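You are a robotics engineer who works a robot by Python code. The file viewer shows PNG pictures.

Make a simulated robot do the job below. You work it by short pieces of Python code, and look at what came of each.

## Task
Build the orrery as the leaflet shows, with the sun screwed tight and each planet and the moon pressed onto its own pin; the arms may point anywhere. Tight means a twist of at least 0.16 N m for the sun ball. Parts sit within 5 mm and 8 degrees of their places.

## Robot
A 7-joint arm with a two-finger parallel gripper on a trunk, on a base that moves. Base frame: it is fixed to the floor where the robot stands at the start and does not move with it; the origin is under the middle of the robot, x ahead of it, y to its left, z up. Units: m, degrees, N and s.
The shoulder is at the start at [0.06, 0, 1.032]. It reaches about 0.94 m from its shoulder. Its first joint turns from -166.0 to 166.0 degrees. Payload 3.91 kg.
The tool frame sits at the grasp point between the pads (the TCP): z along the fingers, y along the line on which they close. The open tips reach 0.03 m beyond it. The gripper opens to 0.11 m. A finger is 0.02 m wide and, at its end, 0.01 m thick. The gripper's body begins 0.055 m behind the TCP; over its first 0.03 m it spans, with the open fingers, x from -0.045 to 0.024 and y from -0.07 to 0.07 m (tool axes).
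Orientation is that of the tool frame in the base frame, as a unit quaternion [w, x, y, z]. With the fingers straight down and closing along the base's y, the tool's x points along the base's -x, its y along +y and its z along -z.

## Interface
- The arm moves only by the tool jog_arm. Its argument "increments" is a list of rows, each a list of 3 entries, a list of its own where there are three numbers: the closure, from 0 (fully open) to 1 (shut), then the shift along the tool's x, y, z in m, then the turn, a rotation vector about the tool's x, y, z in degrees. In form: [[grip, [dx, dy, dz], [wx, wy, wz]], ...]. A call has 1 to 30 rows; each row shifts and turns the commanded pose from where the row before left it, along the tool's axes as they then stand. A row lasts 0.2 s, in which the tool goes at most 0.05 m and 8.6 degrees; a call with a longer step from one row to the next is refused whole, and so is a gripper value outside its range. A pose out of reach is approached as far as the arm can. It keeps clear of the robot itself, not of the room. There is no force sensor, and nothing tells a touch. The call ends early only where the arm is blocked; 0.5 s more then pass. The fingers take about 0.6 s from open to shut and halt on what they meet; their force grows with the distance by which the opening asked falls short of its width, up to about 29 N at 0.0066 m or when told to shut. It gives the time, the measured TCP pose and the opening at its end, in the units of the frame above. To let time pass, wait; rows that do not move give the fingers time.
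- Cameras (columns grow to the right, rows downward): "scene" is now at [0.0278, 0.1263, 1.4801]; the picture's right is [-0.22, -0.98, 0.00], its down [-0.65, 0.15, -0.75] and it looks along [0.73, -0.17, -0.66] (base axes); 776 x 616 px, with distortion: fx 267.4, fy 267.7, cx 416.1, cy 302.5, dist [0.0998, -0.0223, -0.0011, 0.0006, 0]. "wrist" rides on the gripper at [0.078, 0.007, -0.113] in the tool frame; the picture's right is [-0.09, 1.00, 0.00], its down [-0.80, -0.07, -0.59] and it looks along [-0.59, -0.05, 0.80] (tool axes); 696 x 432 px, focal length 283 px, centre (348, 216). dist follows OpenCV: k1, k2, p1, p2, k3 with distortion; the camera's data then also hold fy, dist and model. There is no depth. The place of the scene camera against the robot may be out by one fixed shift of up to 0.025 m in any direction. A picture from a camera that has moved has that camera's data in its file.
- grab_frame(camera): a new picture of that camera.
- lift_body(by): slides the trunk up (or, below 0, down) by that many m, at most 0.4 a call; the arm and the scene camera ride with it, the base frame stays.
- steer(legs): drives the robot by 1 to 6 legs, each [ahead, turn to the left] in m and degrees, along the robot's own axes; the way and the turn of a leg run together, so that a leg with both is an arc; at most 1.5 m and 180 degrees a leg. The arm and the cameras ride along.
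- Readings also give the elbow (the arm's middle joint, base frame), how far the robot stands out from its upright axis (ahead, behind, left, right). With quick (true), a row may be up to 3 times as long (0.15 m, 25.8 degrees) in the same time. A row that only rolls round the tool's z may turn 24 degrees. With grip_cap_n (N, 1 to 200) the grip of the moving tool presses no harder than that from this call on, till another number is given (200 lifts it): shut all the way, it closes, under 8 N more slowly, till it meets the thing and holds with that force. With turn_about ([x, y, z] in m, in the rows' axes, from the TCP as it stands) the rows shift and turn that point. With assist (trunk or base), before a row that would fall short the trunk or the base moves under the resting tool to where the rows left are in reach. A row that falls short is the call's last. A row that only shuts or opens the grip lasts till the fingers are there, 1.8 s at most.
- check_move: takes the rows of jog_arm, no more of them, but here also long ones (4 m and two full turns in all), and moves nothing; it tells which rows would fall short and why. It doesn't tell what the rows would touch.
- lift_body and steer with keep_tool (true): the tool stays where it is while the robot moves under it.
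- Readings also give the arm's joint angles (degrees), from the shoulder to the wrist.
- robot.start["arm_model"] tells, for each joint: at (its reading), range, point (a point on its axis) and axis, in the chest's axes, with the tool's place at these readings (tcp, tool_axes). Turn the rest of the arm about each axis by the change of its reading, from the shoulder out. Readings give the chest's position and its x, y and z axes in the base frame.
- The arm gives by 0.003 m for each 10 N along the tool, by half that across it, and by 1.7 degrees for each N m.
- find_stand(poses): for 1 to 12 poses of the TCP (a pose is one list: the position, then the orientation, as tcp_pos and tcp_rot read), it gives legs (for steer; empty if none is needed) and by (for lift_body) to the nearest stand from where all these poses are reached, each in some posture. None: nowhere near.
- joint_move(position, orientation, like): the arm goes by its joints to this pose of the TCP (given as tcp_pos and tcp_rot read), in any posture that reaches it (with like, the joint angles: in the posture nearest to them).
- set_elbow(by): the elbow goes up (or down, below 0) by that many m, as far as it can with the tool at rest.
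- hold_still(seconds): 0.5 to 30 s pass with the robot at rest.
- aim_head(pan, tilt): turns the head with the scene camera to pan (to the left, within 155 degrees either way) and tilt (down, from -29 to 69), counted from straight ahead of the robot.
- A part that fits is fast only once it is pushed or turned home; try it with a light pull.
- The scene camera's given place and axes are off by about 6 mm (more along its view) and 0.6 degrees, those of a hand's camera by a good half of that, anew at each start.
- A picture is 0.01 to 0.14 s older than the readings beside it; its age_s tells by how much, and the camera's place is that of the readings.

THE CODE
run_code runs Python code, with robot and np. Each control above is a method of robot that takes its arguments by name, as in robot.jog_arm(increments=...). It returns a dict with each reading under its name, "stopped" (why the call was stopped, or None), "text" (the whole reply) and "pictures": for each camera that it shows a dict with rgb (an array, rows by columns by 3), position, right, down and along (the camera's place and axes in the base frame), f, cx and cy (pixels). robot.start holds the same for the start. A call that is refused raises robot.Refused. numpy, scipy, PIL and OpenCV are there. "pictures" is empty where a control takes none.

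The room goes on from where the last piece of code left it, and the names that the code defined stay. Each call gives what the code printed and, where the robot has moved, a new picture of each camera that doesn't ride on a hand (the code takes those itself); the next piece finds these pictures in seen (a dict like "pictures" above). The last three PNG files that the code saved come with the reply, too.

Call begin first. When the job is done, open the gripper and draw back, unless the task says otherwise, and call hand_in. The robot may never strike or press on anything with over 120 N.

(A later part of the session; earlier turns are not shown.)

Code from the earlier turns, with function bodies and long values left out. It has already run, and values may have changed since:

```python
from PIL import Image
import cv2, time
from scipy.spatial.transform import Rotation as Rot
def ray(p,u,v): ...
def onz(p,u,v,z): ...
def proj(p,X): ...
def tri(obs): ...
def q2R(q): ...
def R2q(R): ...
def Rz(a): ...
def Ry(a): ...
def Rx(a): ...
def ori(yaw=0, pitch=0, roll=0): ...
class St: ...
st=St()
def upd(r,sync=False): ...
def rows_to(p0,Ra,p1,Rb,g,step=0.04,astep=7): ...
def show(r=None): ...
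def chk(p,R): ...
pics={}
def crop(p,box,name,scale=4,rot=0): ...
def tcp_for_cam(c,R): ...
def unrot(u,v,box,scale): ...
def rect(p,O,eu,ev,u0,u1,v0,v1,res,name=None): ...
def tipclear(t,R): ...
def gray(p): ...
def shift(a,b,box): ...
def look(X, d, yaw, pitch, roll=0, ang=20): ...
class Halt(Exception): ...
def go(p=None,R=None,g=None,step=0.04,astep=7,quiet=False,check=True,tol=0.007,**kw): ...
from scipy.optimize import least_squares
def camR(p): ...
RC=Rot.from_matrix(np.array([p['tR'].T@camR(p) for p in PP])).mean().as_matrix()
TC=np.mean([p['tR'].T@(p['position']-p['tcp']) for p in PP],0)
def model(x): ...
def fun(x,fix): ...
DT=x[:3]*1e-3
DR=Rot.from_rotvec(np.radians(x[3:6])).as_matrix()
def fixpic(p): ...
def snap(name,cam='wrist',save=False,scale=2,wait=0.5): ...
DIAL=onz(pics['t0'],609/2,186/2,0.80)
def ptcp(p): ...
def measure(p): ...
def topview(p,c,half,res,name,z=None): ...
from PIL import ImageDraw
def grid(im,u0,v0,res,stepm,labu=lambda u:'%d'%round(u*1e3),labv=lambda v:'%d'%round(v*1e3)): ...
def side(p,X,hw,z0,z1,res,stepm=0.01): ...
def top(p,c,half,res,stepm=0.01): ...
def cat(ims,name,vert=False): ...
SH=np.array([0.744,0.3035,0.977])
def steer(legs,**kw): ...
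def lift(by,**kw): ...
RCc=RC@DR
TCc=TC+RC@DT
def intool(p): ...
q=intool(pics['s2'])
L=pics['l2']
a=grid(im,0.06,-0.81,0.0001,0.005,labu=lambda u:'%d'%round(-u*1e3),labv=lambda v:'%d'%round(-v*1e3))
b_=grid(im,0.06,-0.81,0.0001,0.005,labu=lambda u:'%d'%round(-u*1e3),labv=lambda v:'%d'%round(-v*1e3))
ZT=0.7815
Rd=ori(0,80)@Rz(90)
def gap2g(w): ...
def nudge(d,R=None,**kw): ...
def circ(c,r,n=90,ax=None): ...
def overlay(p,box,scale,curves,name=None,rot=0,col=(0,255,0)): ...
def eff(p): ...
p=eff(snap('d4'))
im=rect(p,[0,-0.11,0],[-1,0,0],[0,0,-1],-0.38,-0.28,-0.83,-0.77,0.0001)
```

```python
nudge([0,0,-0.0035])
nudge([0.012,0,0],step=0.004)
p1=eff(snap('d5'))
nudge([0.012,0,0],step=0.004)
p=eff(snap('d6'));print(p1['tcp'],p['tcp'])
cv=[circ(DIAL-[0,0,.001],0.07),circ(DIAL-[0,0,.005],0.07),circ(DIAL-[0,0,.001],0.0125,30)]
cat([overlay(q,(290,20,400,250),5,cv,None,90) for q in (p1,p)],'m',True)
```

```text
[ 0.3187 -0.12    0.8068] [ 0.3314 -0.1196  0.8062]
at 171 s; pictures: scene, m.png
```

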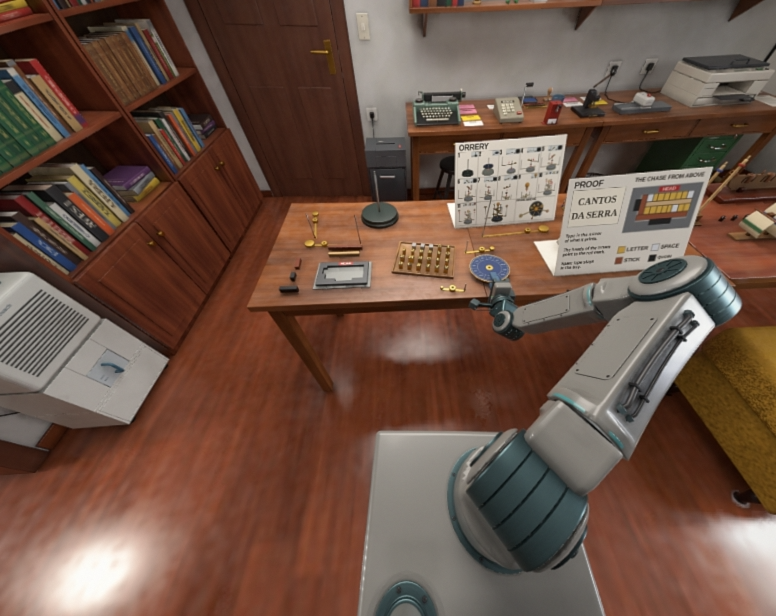

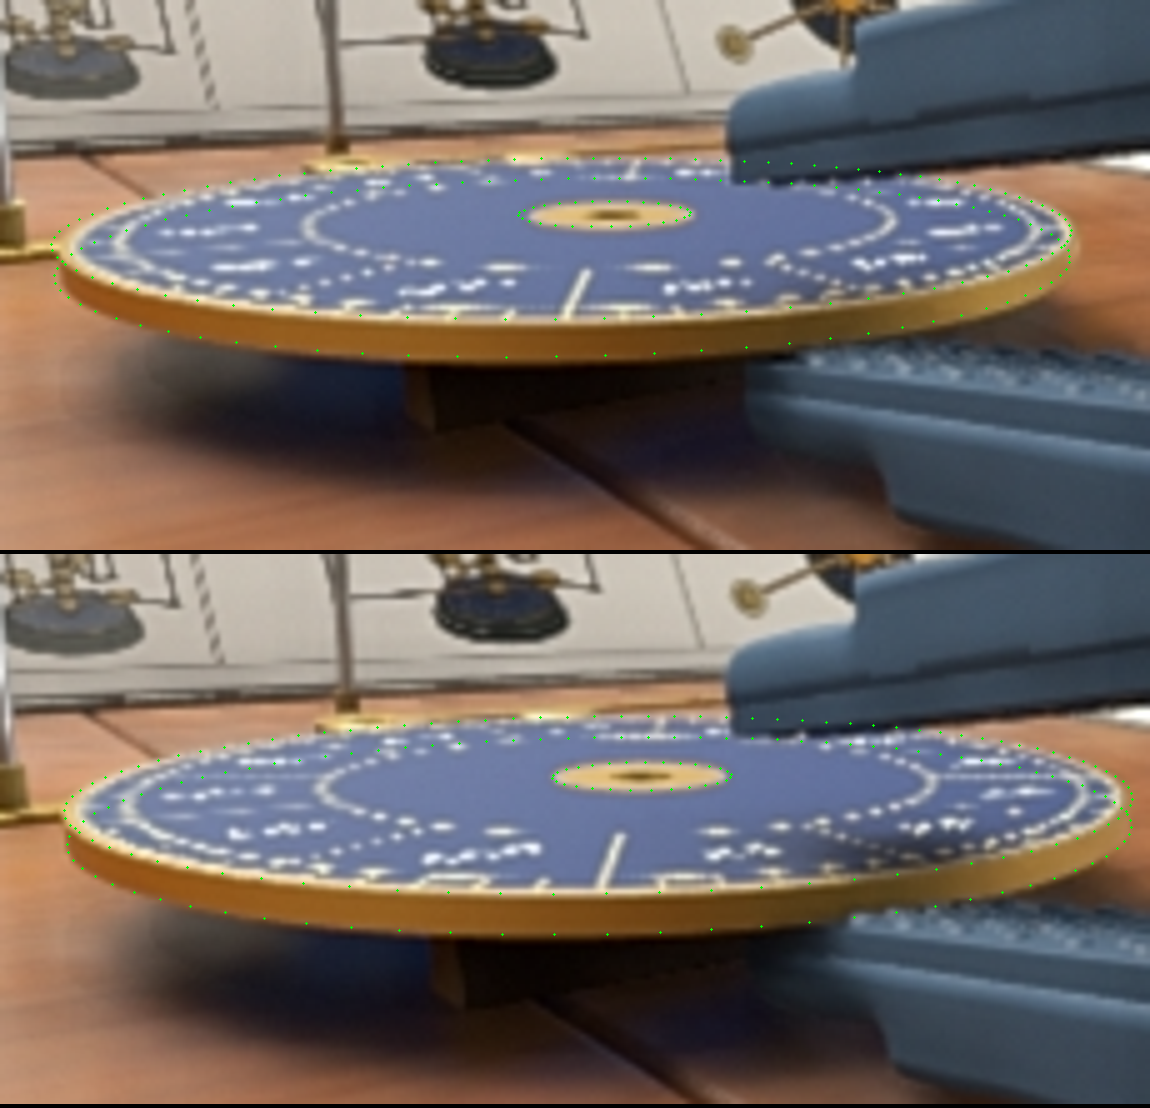

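```python
def about(pt_tool,R,d=(0,0,0),**kw):
    # turn to R keeping the tool point pt_tool fixed, plus a shift d
    X=st.p+st.R@np.array(pt_tool)+np.array(d,float)
    return go(X-R@np.array(pt_tool),R,quiet=True,**kw)
def grip(w=None,g=None,cap=None):
    st.g=gap2g(w) if g is None else g
    kw={} if cap is None else dict(grip_cap_n=cap)
    r=upd(robot.jog_arm(increments=[[st.g,[0,0,0],[0,0,0]]],**kw))
    r=upd(robot.hold_still(seconds=0.5));print('gap',r['finger_gap']);return r['finger_gap']
about([0,-0.009,0.009],ori(0,85)@Rz(90),d=(0,0,0.002),astep=2)
grip(0.010)
grip(g=1)
p1=eff(snap('d7'))
nudge([0,0,0.012],step=0.004)
about([0,0,0.009],ori(0,90)@Rz(90),d=(0,0,0.02),step=0.005)
p=eff(snap('d8'));show()
cat([overlay(q,(290,20,400,250),5,[],None,90) for q in (p1,p)],'m',True)
```

```text
gap 0.0105
gap 0.0037
t 176.8 tcp [ 0.3317 -0.1196  0.8381] err mm [ 2.6 -1.1  1.1] rot err [ 0.23 -0.23 -0.23] gap 0.0033 q [52.3, 72.5, 39.2, 116.8, -31.5, -72.2, 56.9] stop None
at 177 s; pictures: scene, m.png
```

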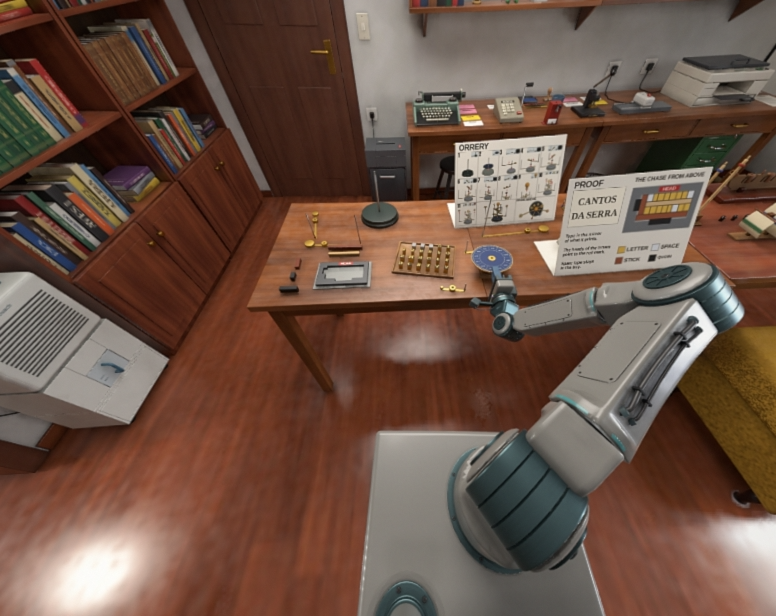

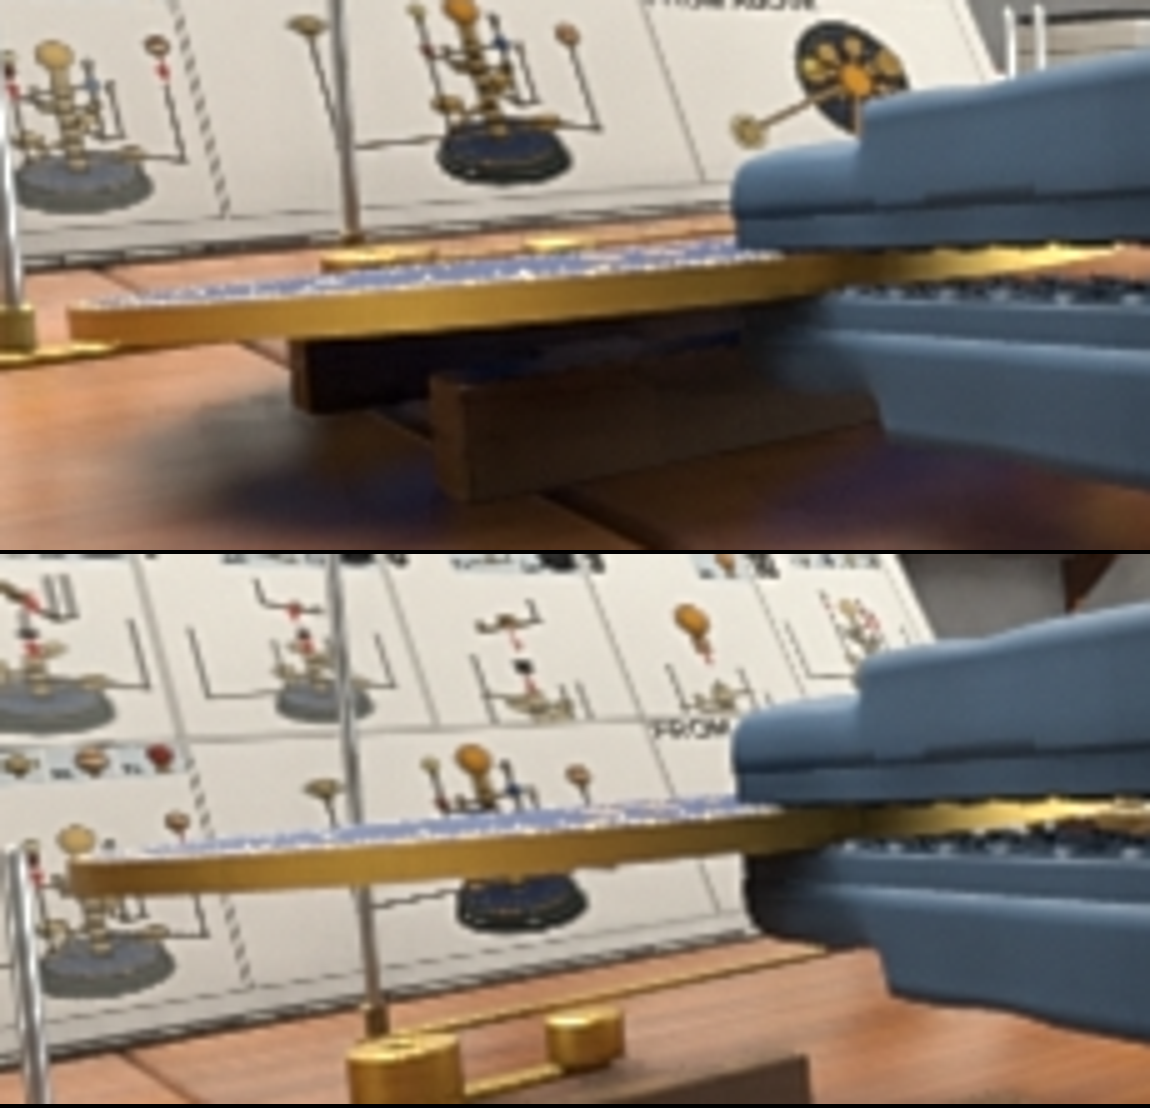

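```python
def circT(c,r,n=180):
    a=np.linspace(0,2*np.pi,n);return np.array(c)+r*np.c_[np.cos(a),0*a,np.sin(a)]
def angview(p,a0,a1,res=0.03,e0=-4,e1=3):
    # tool-frame panorama: across = angle from tool z toward -x, up = angle toward tool y
    A_,E=np.meshgrid(np.radians(np.arange(a0,a1,res)),np.radians(np.arange(e1,e0,-res)))
    X=TCc+np.stack([-np.sin(A_),np.tan(E),np.cos(A_)],-1)
    uv=proj(intool(p),X.reshape(-1,3)).reshape(*A_.shape,2).astype(np.float32)
    return grid(cv2.remap(p['rgb'],uv[...,0],uv[...,1],cv2.INTER_CUBIC),a0,-e1,res,1.0,labu=lambda u:'%d'%round(u),labv=lambda v:'%d'%round(-v))
go([0.31,-0.12,1.0],step=0.02)
p=snap('d9')
cat([angview(pics[n],0,46,0.033) for n in ('d7','d8','d9')],'m',True)
c=np.array([0,0,0.078])-TCc;D=np.hypot(c[0],c[2]);a=np.degrees(np.arctan2(-c[0],c[2]));print(a,a-np.degrees(np.arcsin(.07/D)),a+np.degrees(np.arcsin(.07/D)))
```

```text
t 179.1 tcp [ 0.3097 -0.121   1.0002] err mm [-0.3 -1.   0.2] rot err [ 0.11 -0.11  0.  ] gap 0.0033 q [60.9, 48.6, 50.9, 128.7, -19.8, -62.9, 61.9] stop None
22.858862550463538 3.3767649610445964 42.34096013988248
at 180 s; pictures: scene, m.png
```

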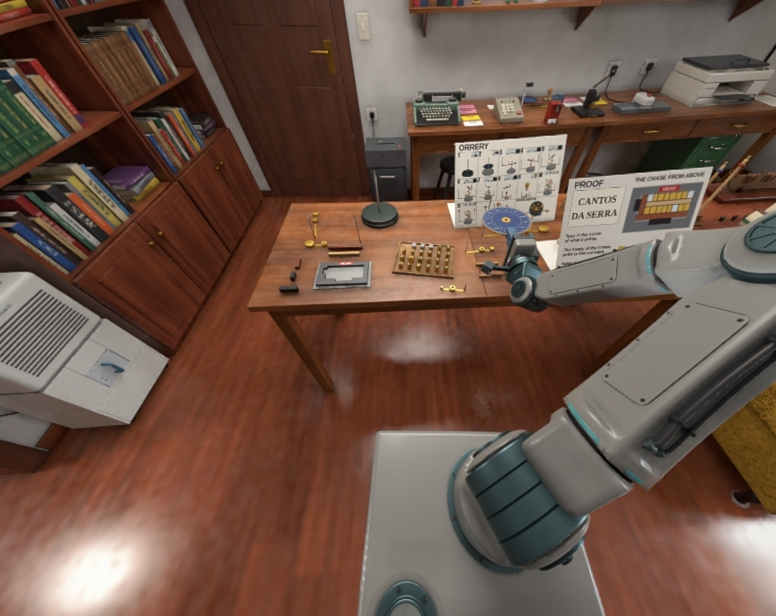

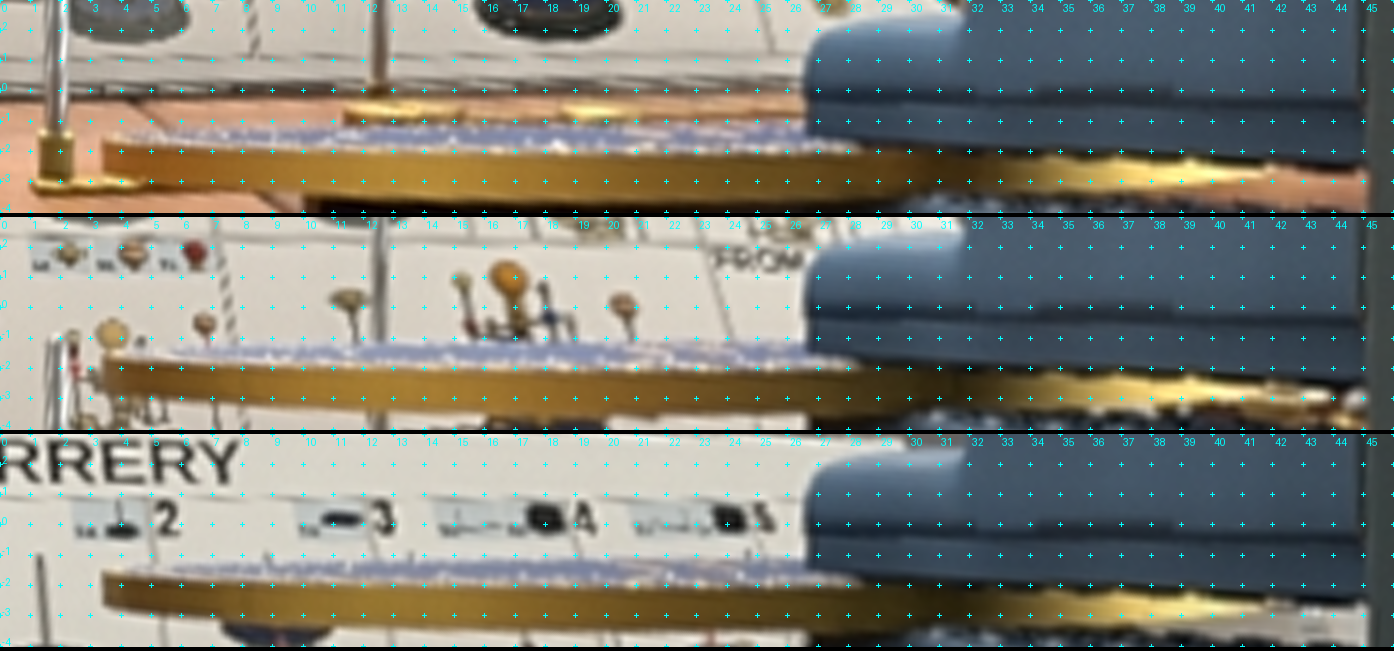

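```python
DC=np.array([0,0,0.078])
Rp=ori(35,90)@Rz(90)
go([0.33,0.10,1.04],ori(15,90)@Rz(90),step=0.03)
go([0.35,0.23,1.04],Rp,step=0.03)
print(st.last['elbow'])
r=upd(robot.set_elbow(by=0.2));print(r['text'])
```

```text
t 181.6 tcp [0.3292 0.0987 1.0396] err mm [-0.8 -1.3 -0.4] rot err [ 0.03 -0.23 -0.3 ] gap 0.0033 q [40.1, 46.2, 57.8, 127.0, -6.6, -62.1, 55.1] stop None
t 183.0 tcp [0.351  0.2261 1.0424] err mm [ 1.  -3.9  2.4] rot err [-0.29 -0.03  0.09] gap 0.0033 q [30.9, 53.3, 60.0, 115.1, -19.8, -46.4, 57.9] stop None
[0.0272, -0.1313, 1.241]
time_s: 184.5
tcp_pos: [0.3512, 0.226, 1.0425]
tcp_rot: [0.327, 0.325, 0.629, 0.626]
finger_gap: 0.0033
joint angles: [4.4, 36.5, 22.7, 115.1, -24.5, -56.8, 89.6]
elbow: [-0.005, -0.0051, 1.3165]
out of reach, approached as far as the arm can: row 1
trunk travel left (down, up): [-0.477, 0.133]
robot x, y, heading: [-0.3198, 0.0018, -0.3]
stands out: [0.701, 0.25, 0.258, 0.258]
chest position: [-0.3197, -0.0001, 1.0326]
chest axes: [[1.0, 0.0005, -0.0002], [-0.0005, 1.0, 0.0001], [0.0002, -0.0001, 1.0]]
head pan, tilt: [0.1, 50.0]
at 185 s; pictures: scene
```

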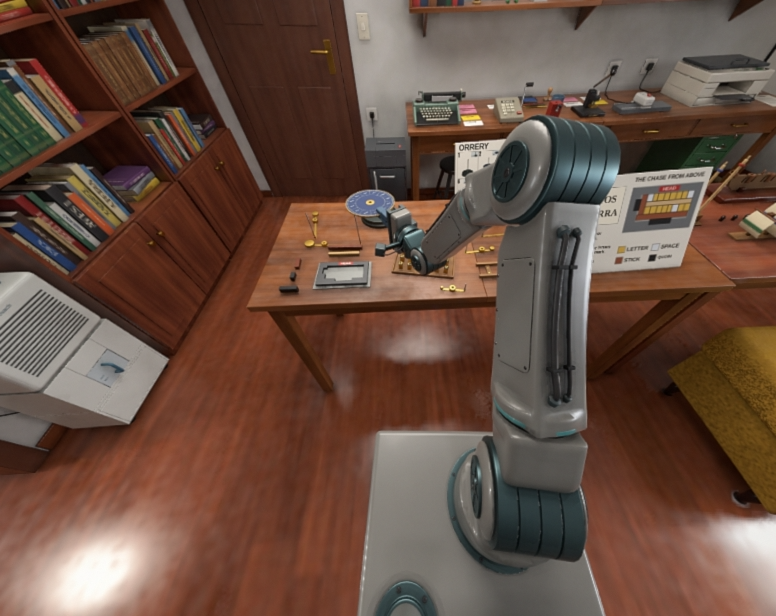

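```python
steer([[0.27,0]])
go(SH+[0,0,0.05]-Rp@DC,Rp,step=0.02)
go(SH+[0,0,0.008]-Rp@DC,Rp,step=0.01)
p=eff(snap('e1'));print(p['tcp']+p['tR']@DC)
def shaftcurves(S):
    return [circ([S[0],S[1],0.810],0.075),circ([S[0],S[1],0.810],0.004,12),circ([S[0],S[1],0.9645],0.004,12),circ([S[0],S[1],0.977],0.003,12)]
overlay(p,(0,0,400,270),3,shaftcurves(SH),'m',90)
angview(p,12,34,0.02,-10,2).save('a.png')
```

```text
base [-0.0501, 0.0025, 0.4] tcp [0.6223 0.2316 1.0423]
t 188.5 tcp [0.6784 0.2574 1.0255] err mm [-1.7 -1.4 -1.5] rot err [-0.22 -0.07  0.28] gap 0.0033 q [1.6, 44.5, 22.7, 102.3, -25.0, -51.4, 89.3] stop None
t 190.0 tcp [0.6794 0.2574 0.9834] err mm [-0.7 -1.4 -1.6] rot err [-0.22 -0.07  0.28] gap 0.0033 q [1.2, 49.5, 22.1, 101.4, -25.3, -55.0, 87.2] stop None
[0.7436 0.3026 0.984 ]
at 191 s; pictures: scene, m.png, a.png
```

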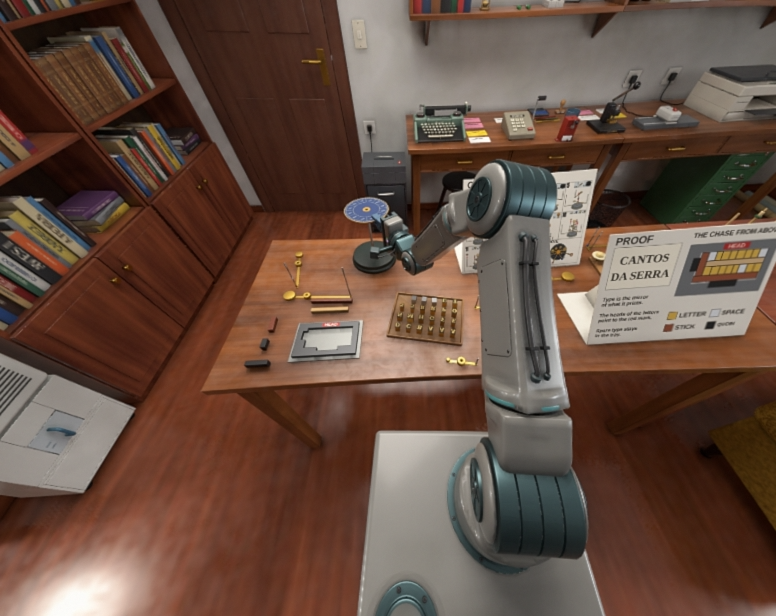

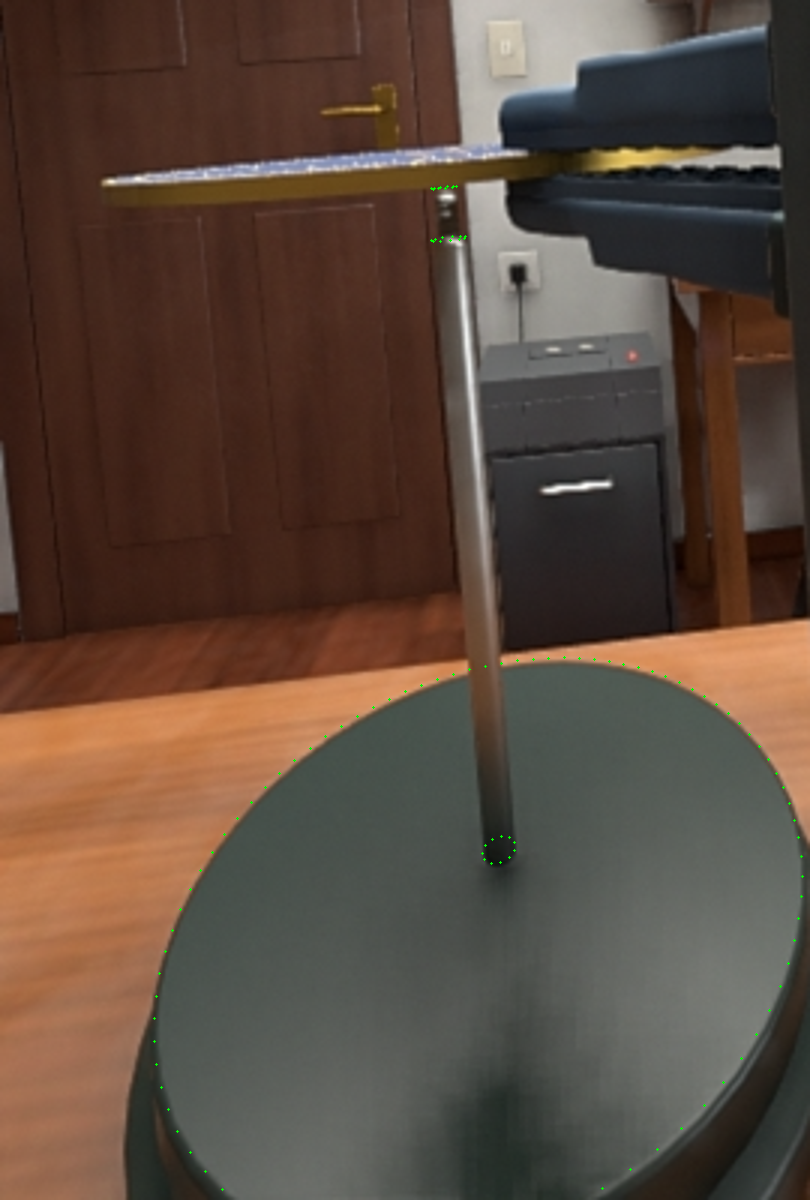

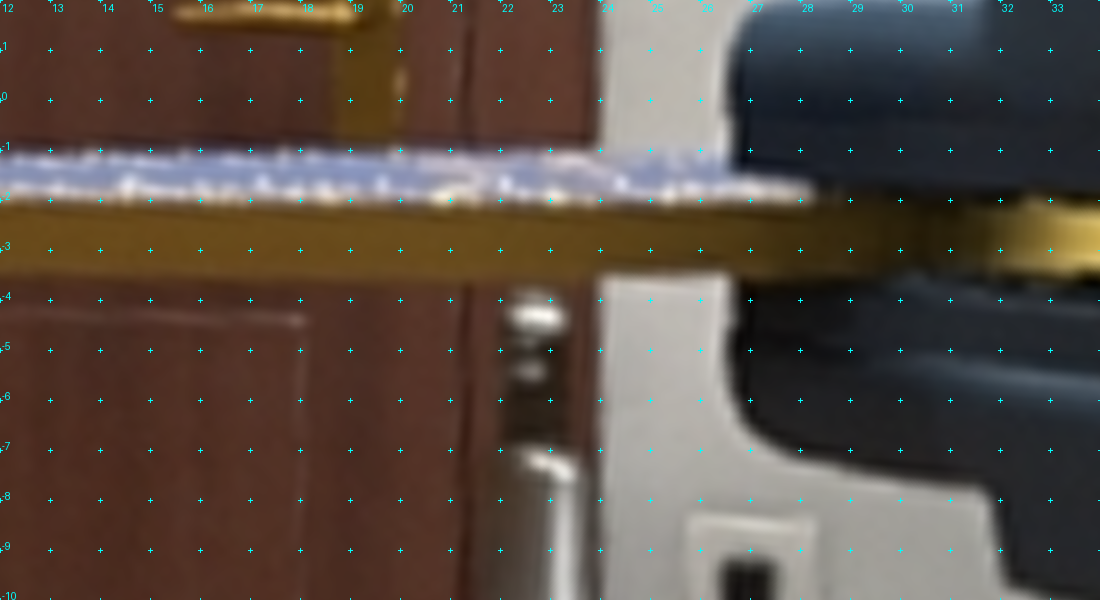

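```python
nudge([0.0004,0.0007,0])
ims=[]
nudge([0,0,-0.004]);p=snap('e2');ims.append(angview(p,12,34,0.025,-8,3));show()
nudge([0,0,-0.004],step=0.002);p=snap('e3');ims.append(angview(p,12,34,0.025,-8,3));show()
cat(ims,'m',True)
```

```text
t 192.2 tcp [0.6801 0.2575 0.9813] err mm [-0.4 -2.   0.3] rot err [-0.22 -0.07  0.28] gap 0.0033 q [1.1, 49.9, 22.1, 101.3, -25.3, -55.2, 87.0] stop None
t 193.4 tcp [0.6807 0.2583 0.977 ] err mm [ 0.2 -1.2  0. ] rot err [-0.14  0.07  0.28] gap 0.0033 q [1.1, 50.4, 22.0, 101.3, -25.3, -55.6, 86.7] stop None
at 193 s; pictures: scene, m.png
```

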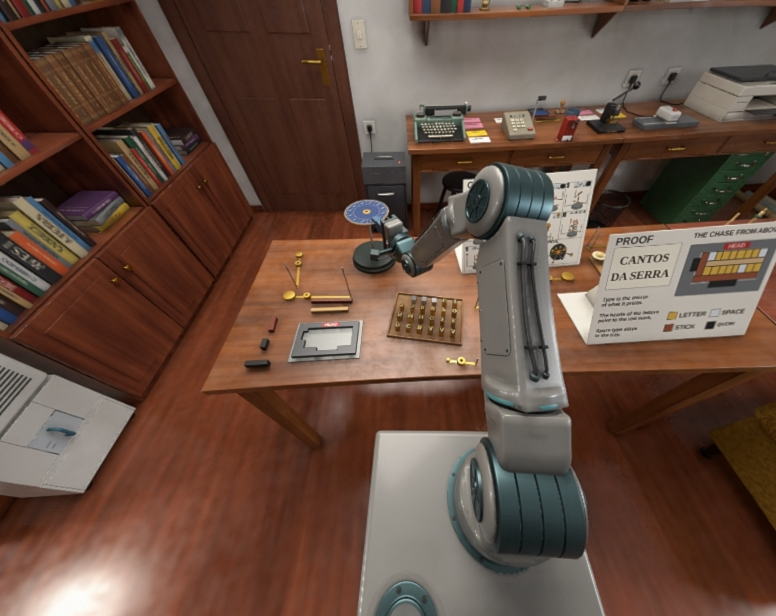

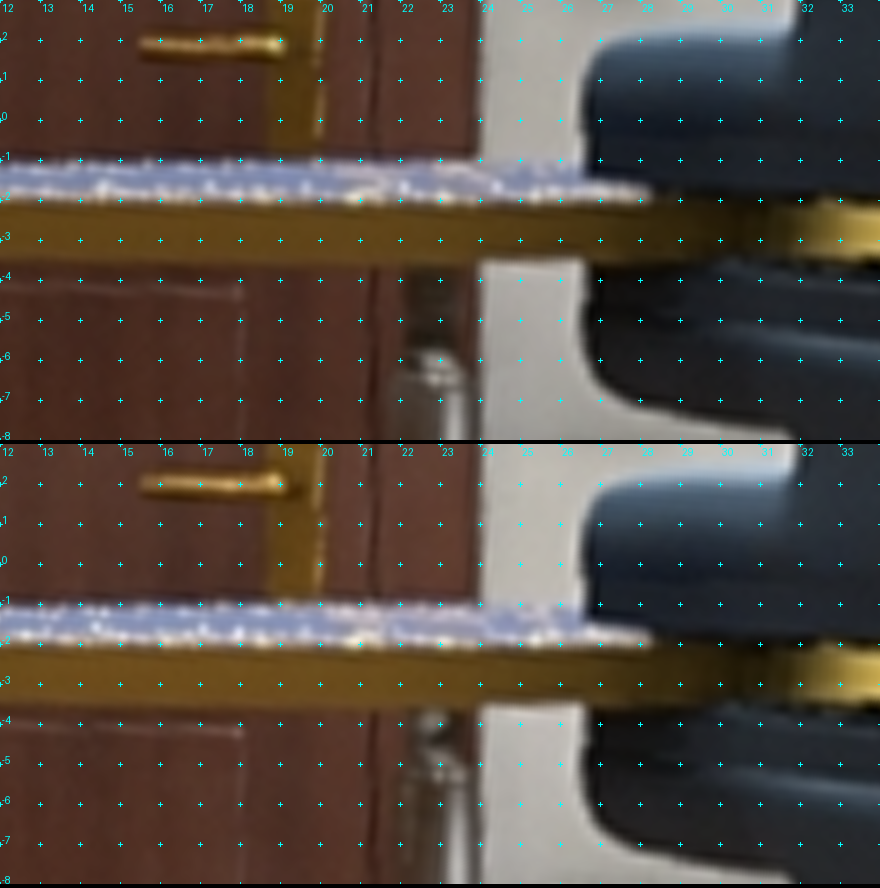

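```python
ims=[]
for dz in (0.007,0.004,0.003):
    nudge([0,0,-dz],step=0.002);p=snap('e3');ims.append(angview(p,12,34,0.025,-6,4));show()
cat(ims,'m',True)
```

```text
t 195.0 tcp [0.6784 0.2585 0.9693] err mm [-2.1 -1.  -0.7] rot err [-0.14  0.07  0.28] gap 0.0033 q [1.0, 51.3, 21.9, 101.1, -25.4, -56.3, 86.4] stop None
t 196.1 tcp [0.6794 0.2571 0.9664] err mm [-1.1 -2.4  0.4] rot err [-0.11 -0.22  0.2 ] gap 0.0033 q [1.0, 51.8, 21.9, 101.0, -25.5, -56.8, 86.2] stop None
t 197.4 tcp [0.6784 0.2581 0.9646] err mm [-2.1 -1.4  1.6] rot err [ 0.28 -0.69  0.46] gap 0.0033 q [1.0, 52.3, 21.9, 101.0, -25.6, -57.7, 85.9] stop None
at 197 s; pictures: scene, m.png
```

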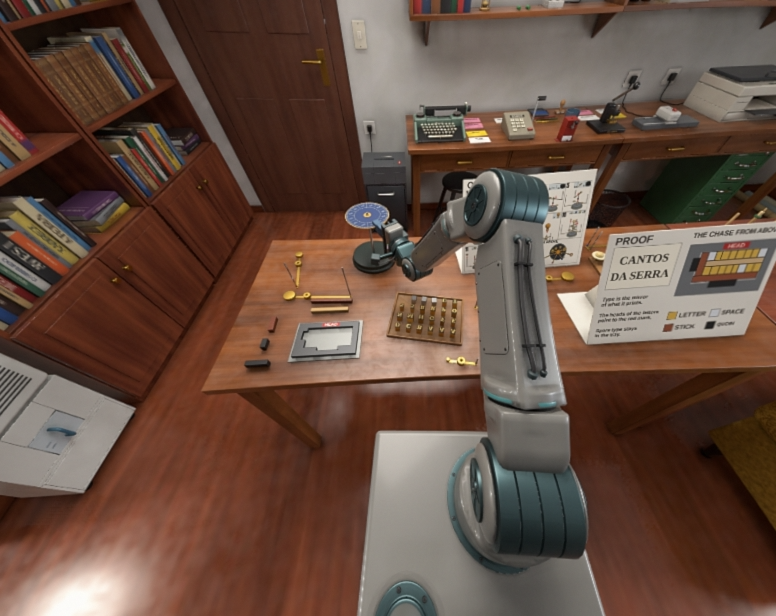

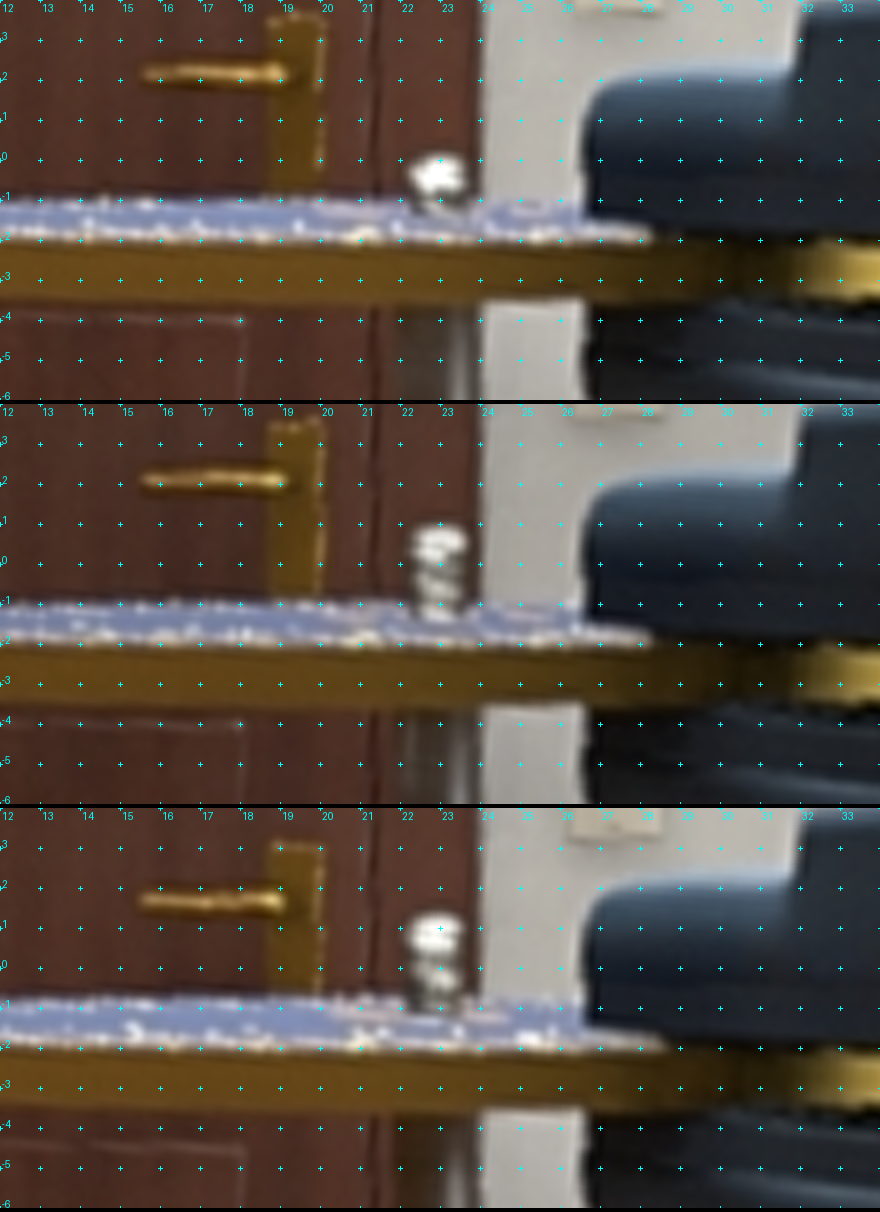

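```python
def rerr(): return Rot.from_matrix(st.R.T@st.mR).as_rotvec(degrees=True)
dv=np.array([np.cos(np.radians(12)),np.sin(np.radians(12)),0])
nudge([0,0,0.001]);upd(robot.hold_still(seconds=0.5));print(rerr())
ims=[]
for i in range(3):
    nudge(dv*0.0005);p=snap('e3');print(i,rerr(),st.mp+st.mR@DC);ims.append(angview(p,12,34,0.03,-6,4))
    if abs(rerr()[0])<0.25: break
cat(ims,'m',True)
```

```text
[-0.1437 -0.0869  0.0748]
0 [-0.3966  0.0224  0.1152] [0.7421 0.303  0.9653]
1 [-0.3969  0.1662  0.1152] [0.7422 0.3028 0.9655]
2 [-0.3969  0.1662  0.1152] [0.7423 0.3028 0.9655]
at 201 s; pictures: scene, m.png
```

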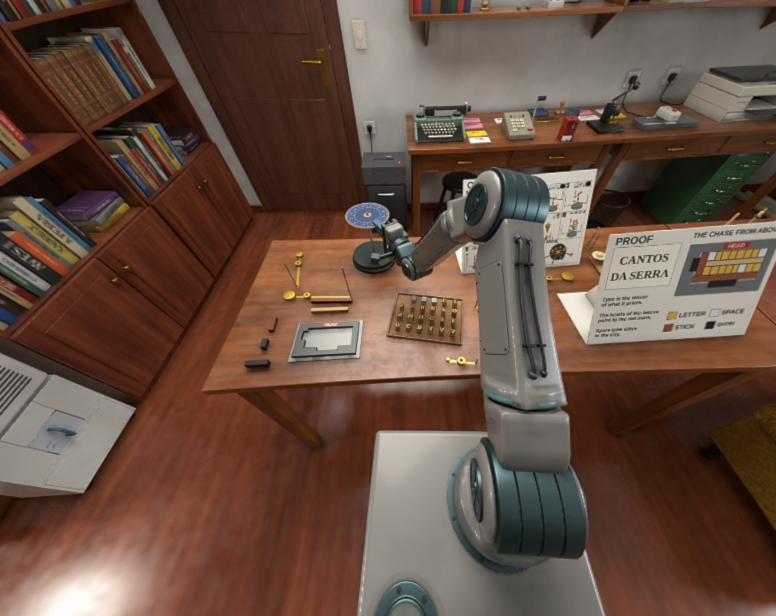

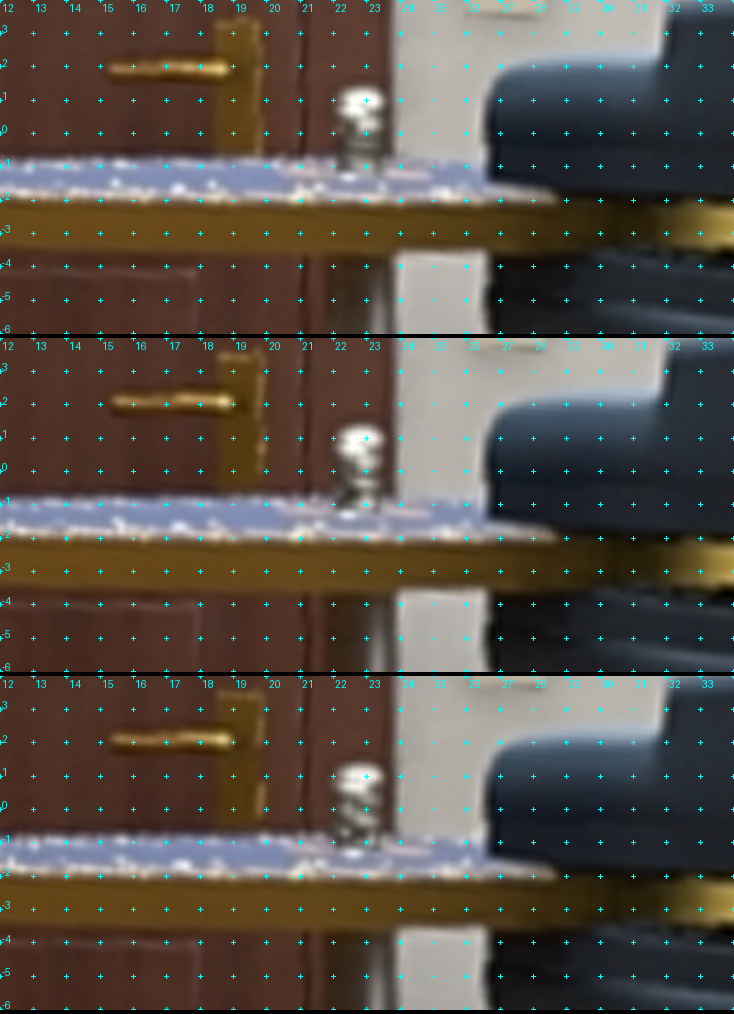

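```python
from scipy.ndimage import map_coordinates, gaussian_filter1d
def edgesearch(img,uv,nrm,L=3.0,sign=0):
    t=np.arange(-L-1.5,L+1.51,0.25)
    P_=uv[:,None]+t[None,:,None]*nrm[:,None]
    if img.ndim==2: img=img[...,None]
    G=np.stack([gaussian_filter1d(map_coordinates(img[...,c],[P_[...,1],P_[...,0]],order=3 if False else 1,mode='nearest'),2.5,axis=1,order=1) for c in range(img.shape[2])],-1)*4
    S_=np.linalg.norm(G,axis=-1) if sign==0 else sign*G.sum(-1)
    S_[:,:6]=0;S_[:,-6:]=0
    k=np.clip(S_.argmax(1),7,len(t)-8);i=np.arange(len(uv))
    a,b_,c=S_[i,k-1],S_[i,k],S_[i,k+1];off=np.clip(0.5*(a-c)/np.minimum(a-2*b_+c,-1e-6),-1,1)
    return t[k]+off*0.25,b_
def inmask(uv,mk=None):
    ok=(uv[:,0]>3)&(uv[:,0]<692)&(uv[:,1]>3)&(uv[:,1]<240)
    if mk is not None: ok&=mk[np.clip(uv[:,1].astype(int),0,431),np.clip(uv[:,0].astype(int),0,695)]>0
    return ok
def fit_base(p,S,rb=0.075,verbose=True,zmax=0.955):
    # camera rotation from the readings; solve the base's shift (x,y,z) from its far rim and the shaft's sides
    img=p['rgb'].astype(np.float32);red=img[...,0]-img[...,1]
    d=np.zeros(3)
    v=S[:2]-p['position'][:2];h=np.arctan2(v[1],v[0]);lat=np.array([-np.sin(h),np.cos(h),0])
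    a=h+np.radians(np.r_[np.linspace(-95,-8,50),np.linspace(8,95,50)]);dirs=np.c_[np.cos(a),np.sin(a),0*a]
    Pc=np.array([S[0],S[1],0.81])+rb*dirs
    zs=np.linspace(0.83,zmax,40)
    Ps=np.vstack([np.c_[np.tile(S[:2],(40,1)),zs]+s_*0.004*lat for s_ in (1,-1)]);ds=np.repeat([lat,-lat],40,0)
    P3=np.vstack([Pc,Ps]);D3=np.vstack([dirs,ds]);T3=np.vstack([np.cross([0,0,1],dirs),np.tile([0,0,1.],(80,1))])
    for it in range(3):
        uv=proj(p,P3+d);tg=proj(p,P3+d+1e-4*T3)-uv;n=np.c_[tg[:,1],-tg[:,0]];n/=np.linalg.norm(n,axis=1,keepdims=True)
        n*=np.sign(((proj(p,P3+d+1e-4*D3)-uv)*n).sum(1))[:,None]
        o,w=edgesearch(red,uv,n,3 if it==0 else 1.5,1)
        ok=inmask(uv)&(w>4);tgt=uv+o[:,None]*n
        f_=lambda z:((proj(p,P3[ok]+z[:3]*1e-3)-tgt[ok])*n[ok]).sum(1)-z[3]*(np.arange(len(P3))[ok]>=100)
        so=least_squares(f_,np.r_[d*1e3,0],loss='cauchy',f_scale=0.3);d=so.x[:3]*1e-3
    if verbose: print('n',ok[:100].sum(),ok[100:].sum(),'res',np.round(np.median(abs(so.fun)),2),'d',d*1e3,so.x[3])
    return S+d
nudge([0,0,0.0035]);p=snap('e4');print(rerr())
for n_ in ('e1','e2','e3','e4','s4','s2'):
    q=eff(pics[n_]);S_=fit_base(q,SH);print(n_,'shaft in tool',(q['tR'].T@(S_-q['tcp'])-DC)*1e3)
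```

```text
[0.2187 0.0569 0.069 ]
n 83 18 res 0.05 d [-1.4411 -0.4976 -0.4771] 0.15320818244942788
e1 shaft in tool [ 0.9496 -7.4756 -0.6344]
n 83 14 res 0.05 d [-1.4485 -0.5141  0.1636] 0.1637584115257951
e2 shaft in tool [ 0.793  -4.1895 -1.0923]
n 83 8 res 0.07 d [-1.1967  0.1579 -0.0595] 0.4365121601147499
e3 shaft in tool [ 0.4297 11.4375  0.8498]
n 84 12 res 0.06 d [-1.5853 -0.111   0.3464] -0.49541450634032963
e4 shaft in tool [ 1.2894 10.159  -1.0508]
n 100 54 res 0.07 d [-1.0564 -0.4082  0.5686] -0.14974009423666454
s4 shaft in tool [-71.8167   7.8733 -18.0197]
n 100 28 res 0.09 d [-2.8084 -1.0704  2.7029] 0.20905832626919693
s2 shaft in tool [-59.0706  34.6155  40.615 ]
at 202 s; pictures: scene
```

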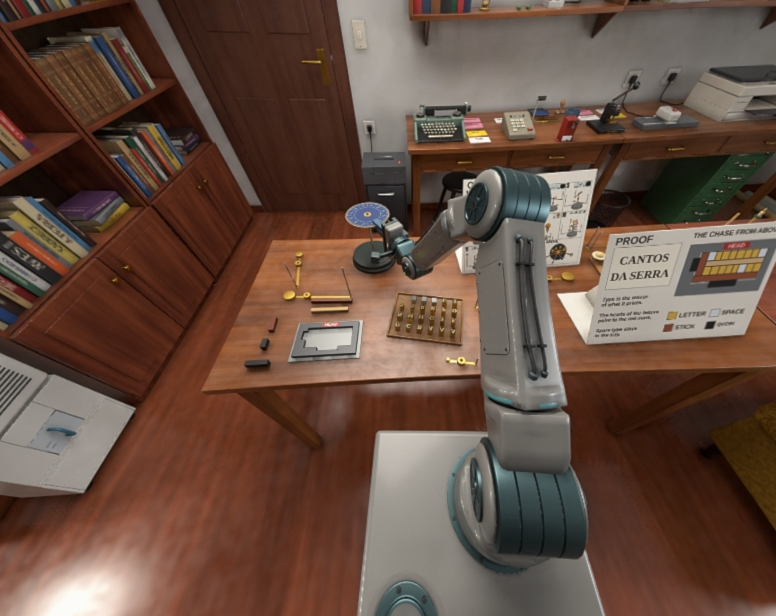

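```python
def dial_off(n_='e5'):
    q=eff(snap(n_));S_=fit_base(q,SH,verbose=False);e=q['tR'].T@(S_-q['tcp'])-DC;print('shaft in tool',e*1e3,'rot',rerr());return e
nudge(-dv*0.0028);e=dial_off()
nudge(st.R@(e*[1,0,1]));e=dial_off()
ims=[angview(pics['e5'],12,34,0.03,-6,4)]
nudge([0,0,-0.004],step=0.002);e=dial_off()
ims.append(angview(pics['e5'],12,34,0.03,-6,4))
cat(ims,'m',True)
```

```text
shaft in tool [0.5159 9.5487 0.7121] rot [ 0.0748 -0.0869  0.1437]
shaft in tool [-0.3475  9.135   0.1726] rot [ 0.0748 -0.0869  0.1437]
shaft in tool [ 0.2538 13.5737  0.0745] rot [ 0.1468 -0.1244  0.1064]
at 206 s; pictures: scene, m.png
```

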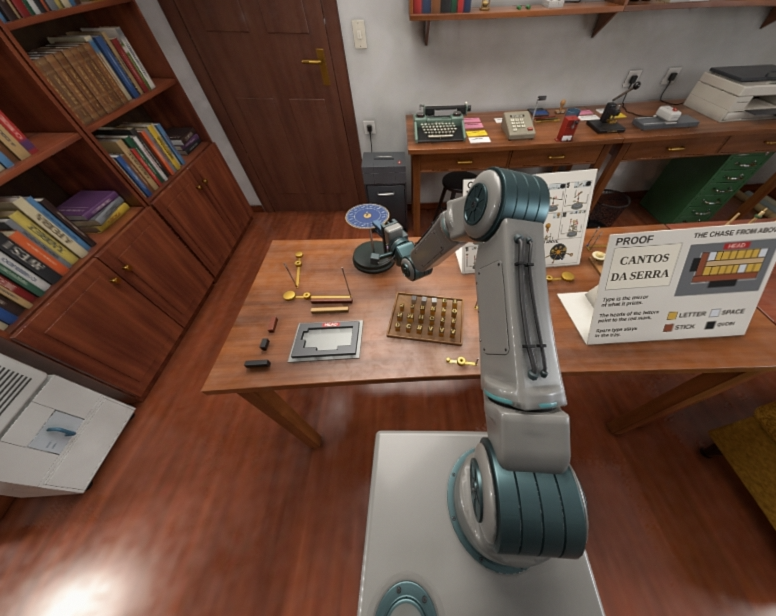

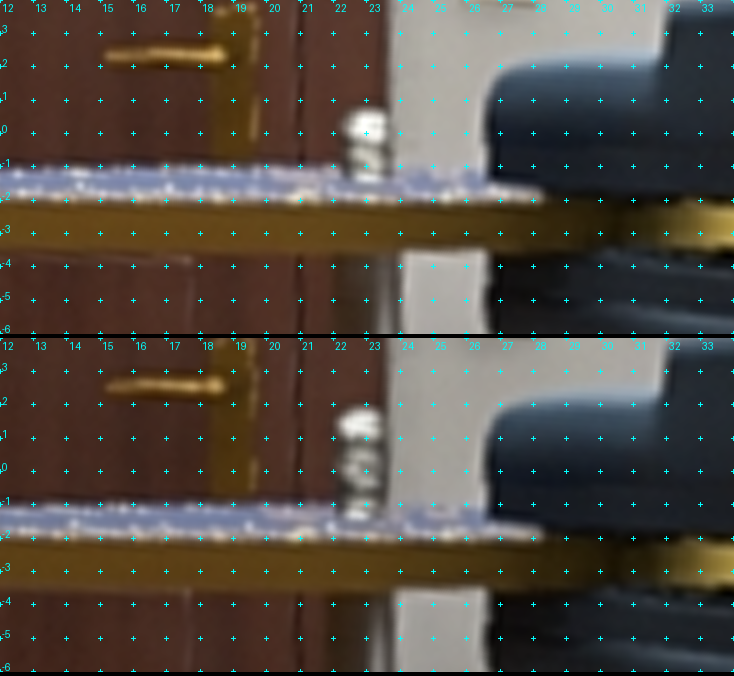

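```python
for dz in (0.005,0.01,0.015,0.02,0.02,0.02):
    nudge([0,0,-dz],step=0.004);e=dial_off()
    if abs(rerr()[0]-0.13)>0.5: print('contact');break
    c=e*[1,0,1]
    if np.linalg.norm(c)>0.0004: nudge(st.R@np.clip(c,-0.0007,0.0007))
show()
crop('e5',(0,0,696,270),'m',1.6,90)
```

```text
shaft in tool [ 0.3418 17.1212 -0.0959] rot [-0.0344 -0.3398  0.1092]
shaft in tool [ 0.3614 26.5834  0.5952] rot [-0.2156 -0.268   0.1122]
shaft in tool [-0.002  42.7401  0.048 ] rot [-0.0345 -0.5586  0.1093]
shaft in tool [-0.4699 61.1725  1.5428] rot [-0.0719 -0.6303  0.0374]
shaft in tool [-0.677  79.125   4.6699] rot [-0.6497 -0.4492  0.1556]
contact
t 214.3 tcp [0.6783 0.2588 0.8948] err mm [-2.3 -1.9  1.3] rot err [ 0.5  -0.44 -0.45] gap 0.0036 q [-0.6, 60.9, 20.1, 98.1, -25.7, -63.0, 83.6] stop None
at 214 s; pictures: scene, m.png
```

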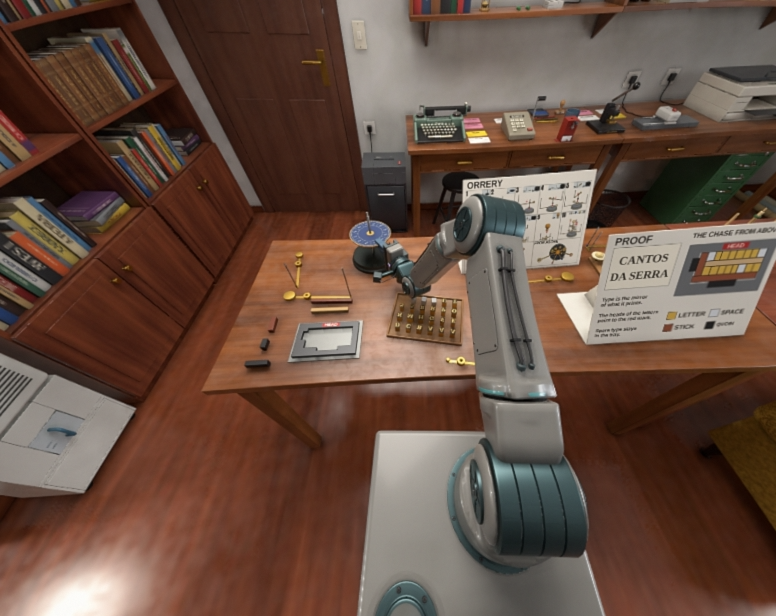

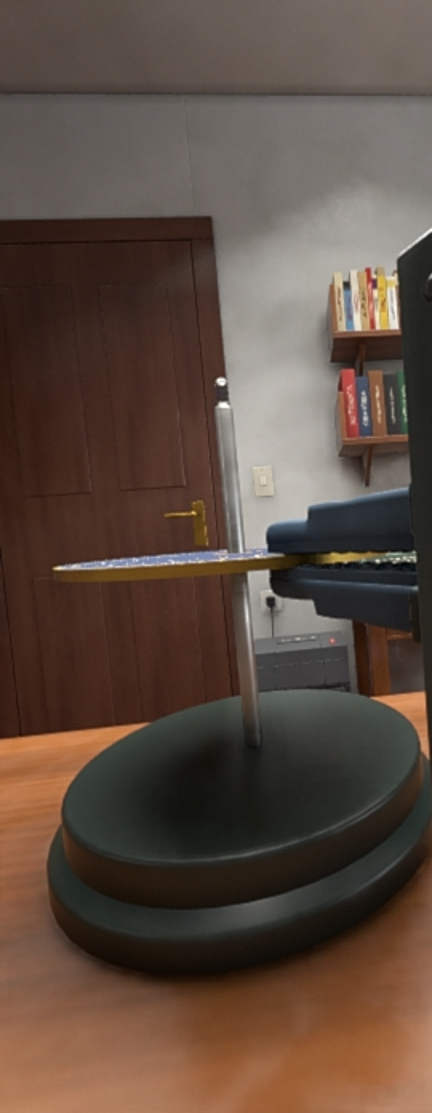

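```python
for i in range(2):
    nudge(st.R@[-0.0008,0,0]);upd(robot.hold_still(seconds=0.5));print(rerr(),st.mp+st.mR@DC)
for dz in (0.008,0.008,0.008):
    nudge([0,0,-dz],step=0.004);upd(robot.hold_still(seconds=0.5));print(rerr(),st.mp+st.mR@DC)
    if abs(rerr()[0]-0.13)>1: break
p=snap('e6');show()
crop('e6',(130,0,480,270),'m',2.5,90)
```

```text
[-0.3248 -0.1587  0.0778] [0.7426 0.3022 0.8942]
[-0.2156  0.0943  0.1122] [0.7426 0.3022 0.8943]
[-0.4342  0.0943  0.0433] [0.7421 0.3024 0.8868]
[-0.1437 -0.0869  0.0748] [0.7428 0.3032 0.8768]
[-0.1437 -0.0869  0.0748] [0.7424 0.3024 0.8691]
t 220.3 tcp [0.6784 0.2578 0.8688] err mm [-3.2 -1.6 -0.7] rot err [ 0.14 -0.07 -0.09] gap 0.0034 q [-0.7, 63.9, 19.8, 96.6, -26.8, -63.7, 83.3] stop None
at 220 s; pictures: scene, m.png
```

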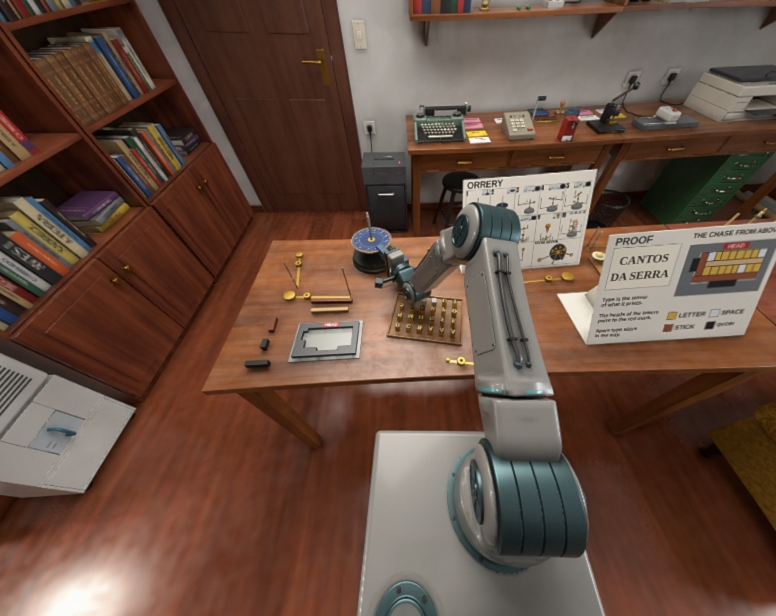

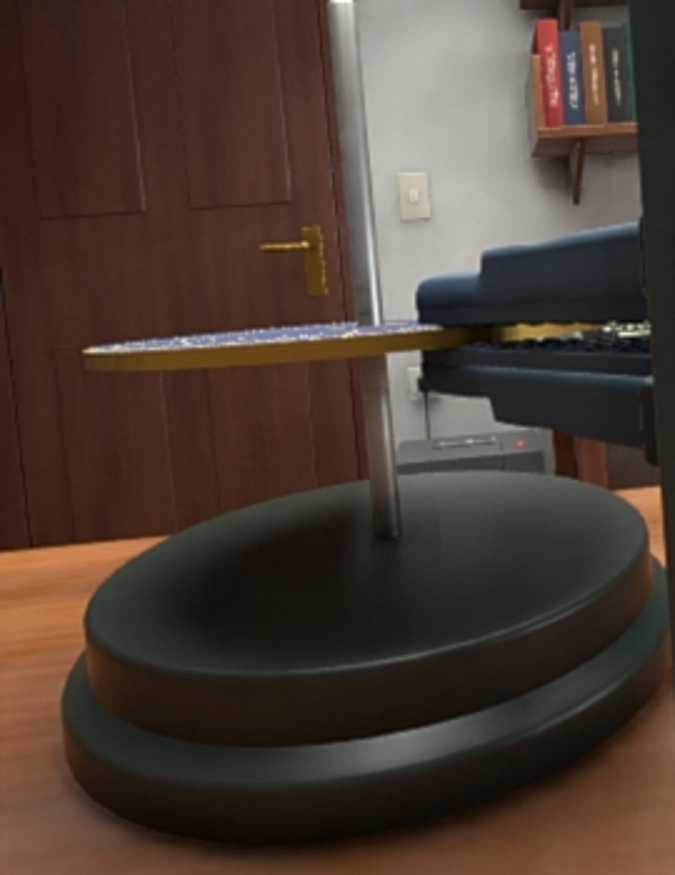

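```python
def slowopen(w0,w1,n):
    rows=[[gap2g(w),[0,0,0],[0,0,0]] for w in np.linspace(w0,w1,n+1)[1:]]
    st.g=rows[-1][0];upd(robot.jog_arm(increments=rows));upd(robot.hold_still(seconds=0.5));print('gap',st.last['finger_gap'])
slowopen(0.003,0.03,5)
a=snap('e7')
slowopen(0.03,0.092,10)
b_=snap('e8');show()
cat([overlay(q,(130,0,480,270),2,[],None,90) for q in (a,b_)],'m')
```

```text
gap 0.0298
gap 0.0921
t 226.4 tcp [0.6795 0.2583 0.8689] err mm [-2.1 -1.1 -0.6] rot err [-0.11  0.15 -0.02] gap 0.0921 q [-0.7, 64.0, 19.8, 96.2, -26.9, -63.2, 83.3] stop None
at 226 s; pictures: scene, m.png
```

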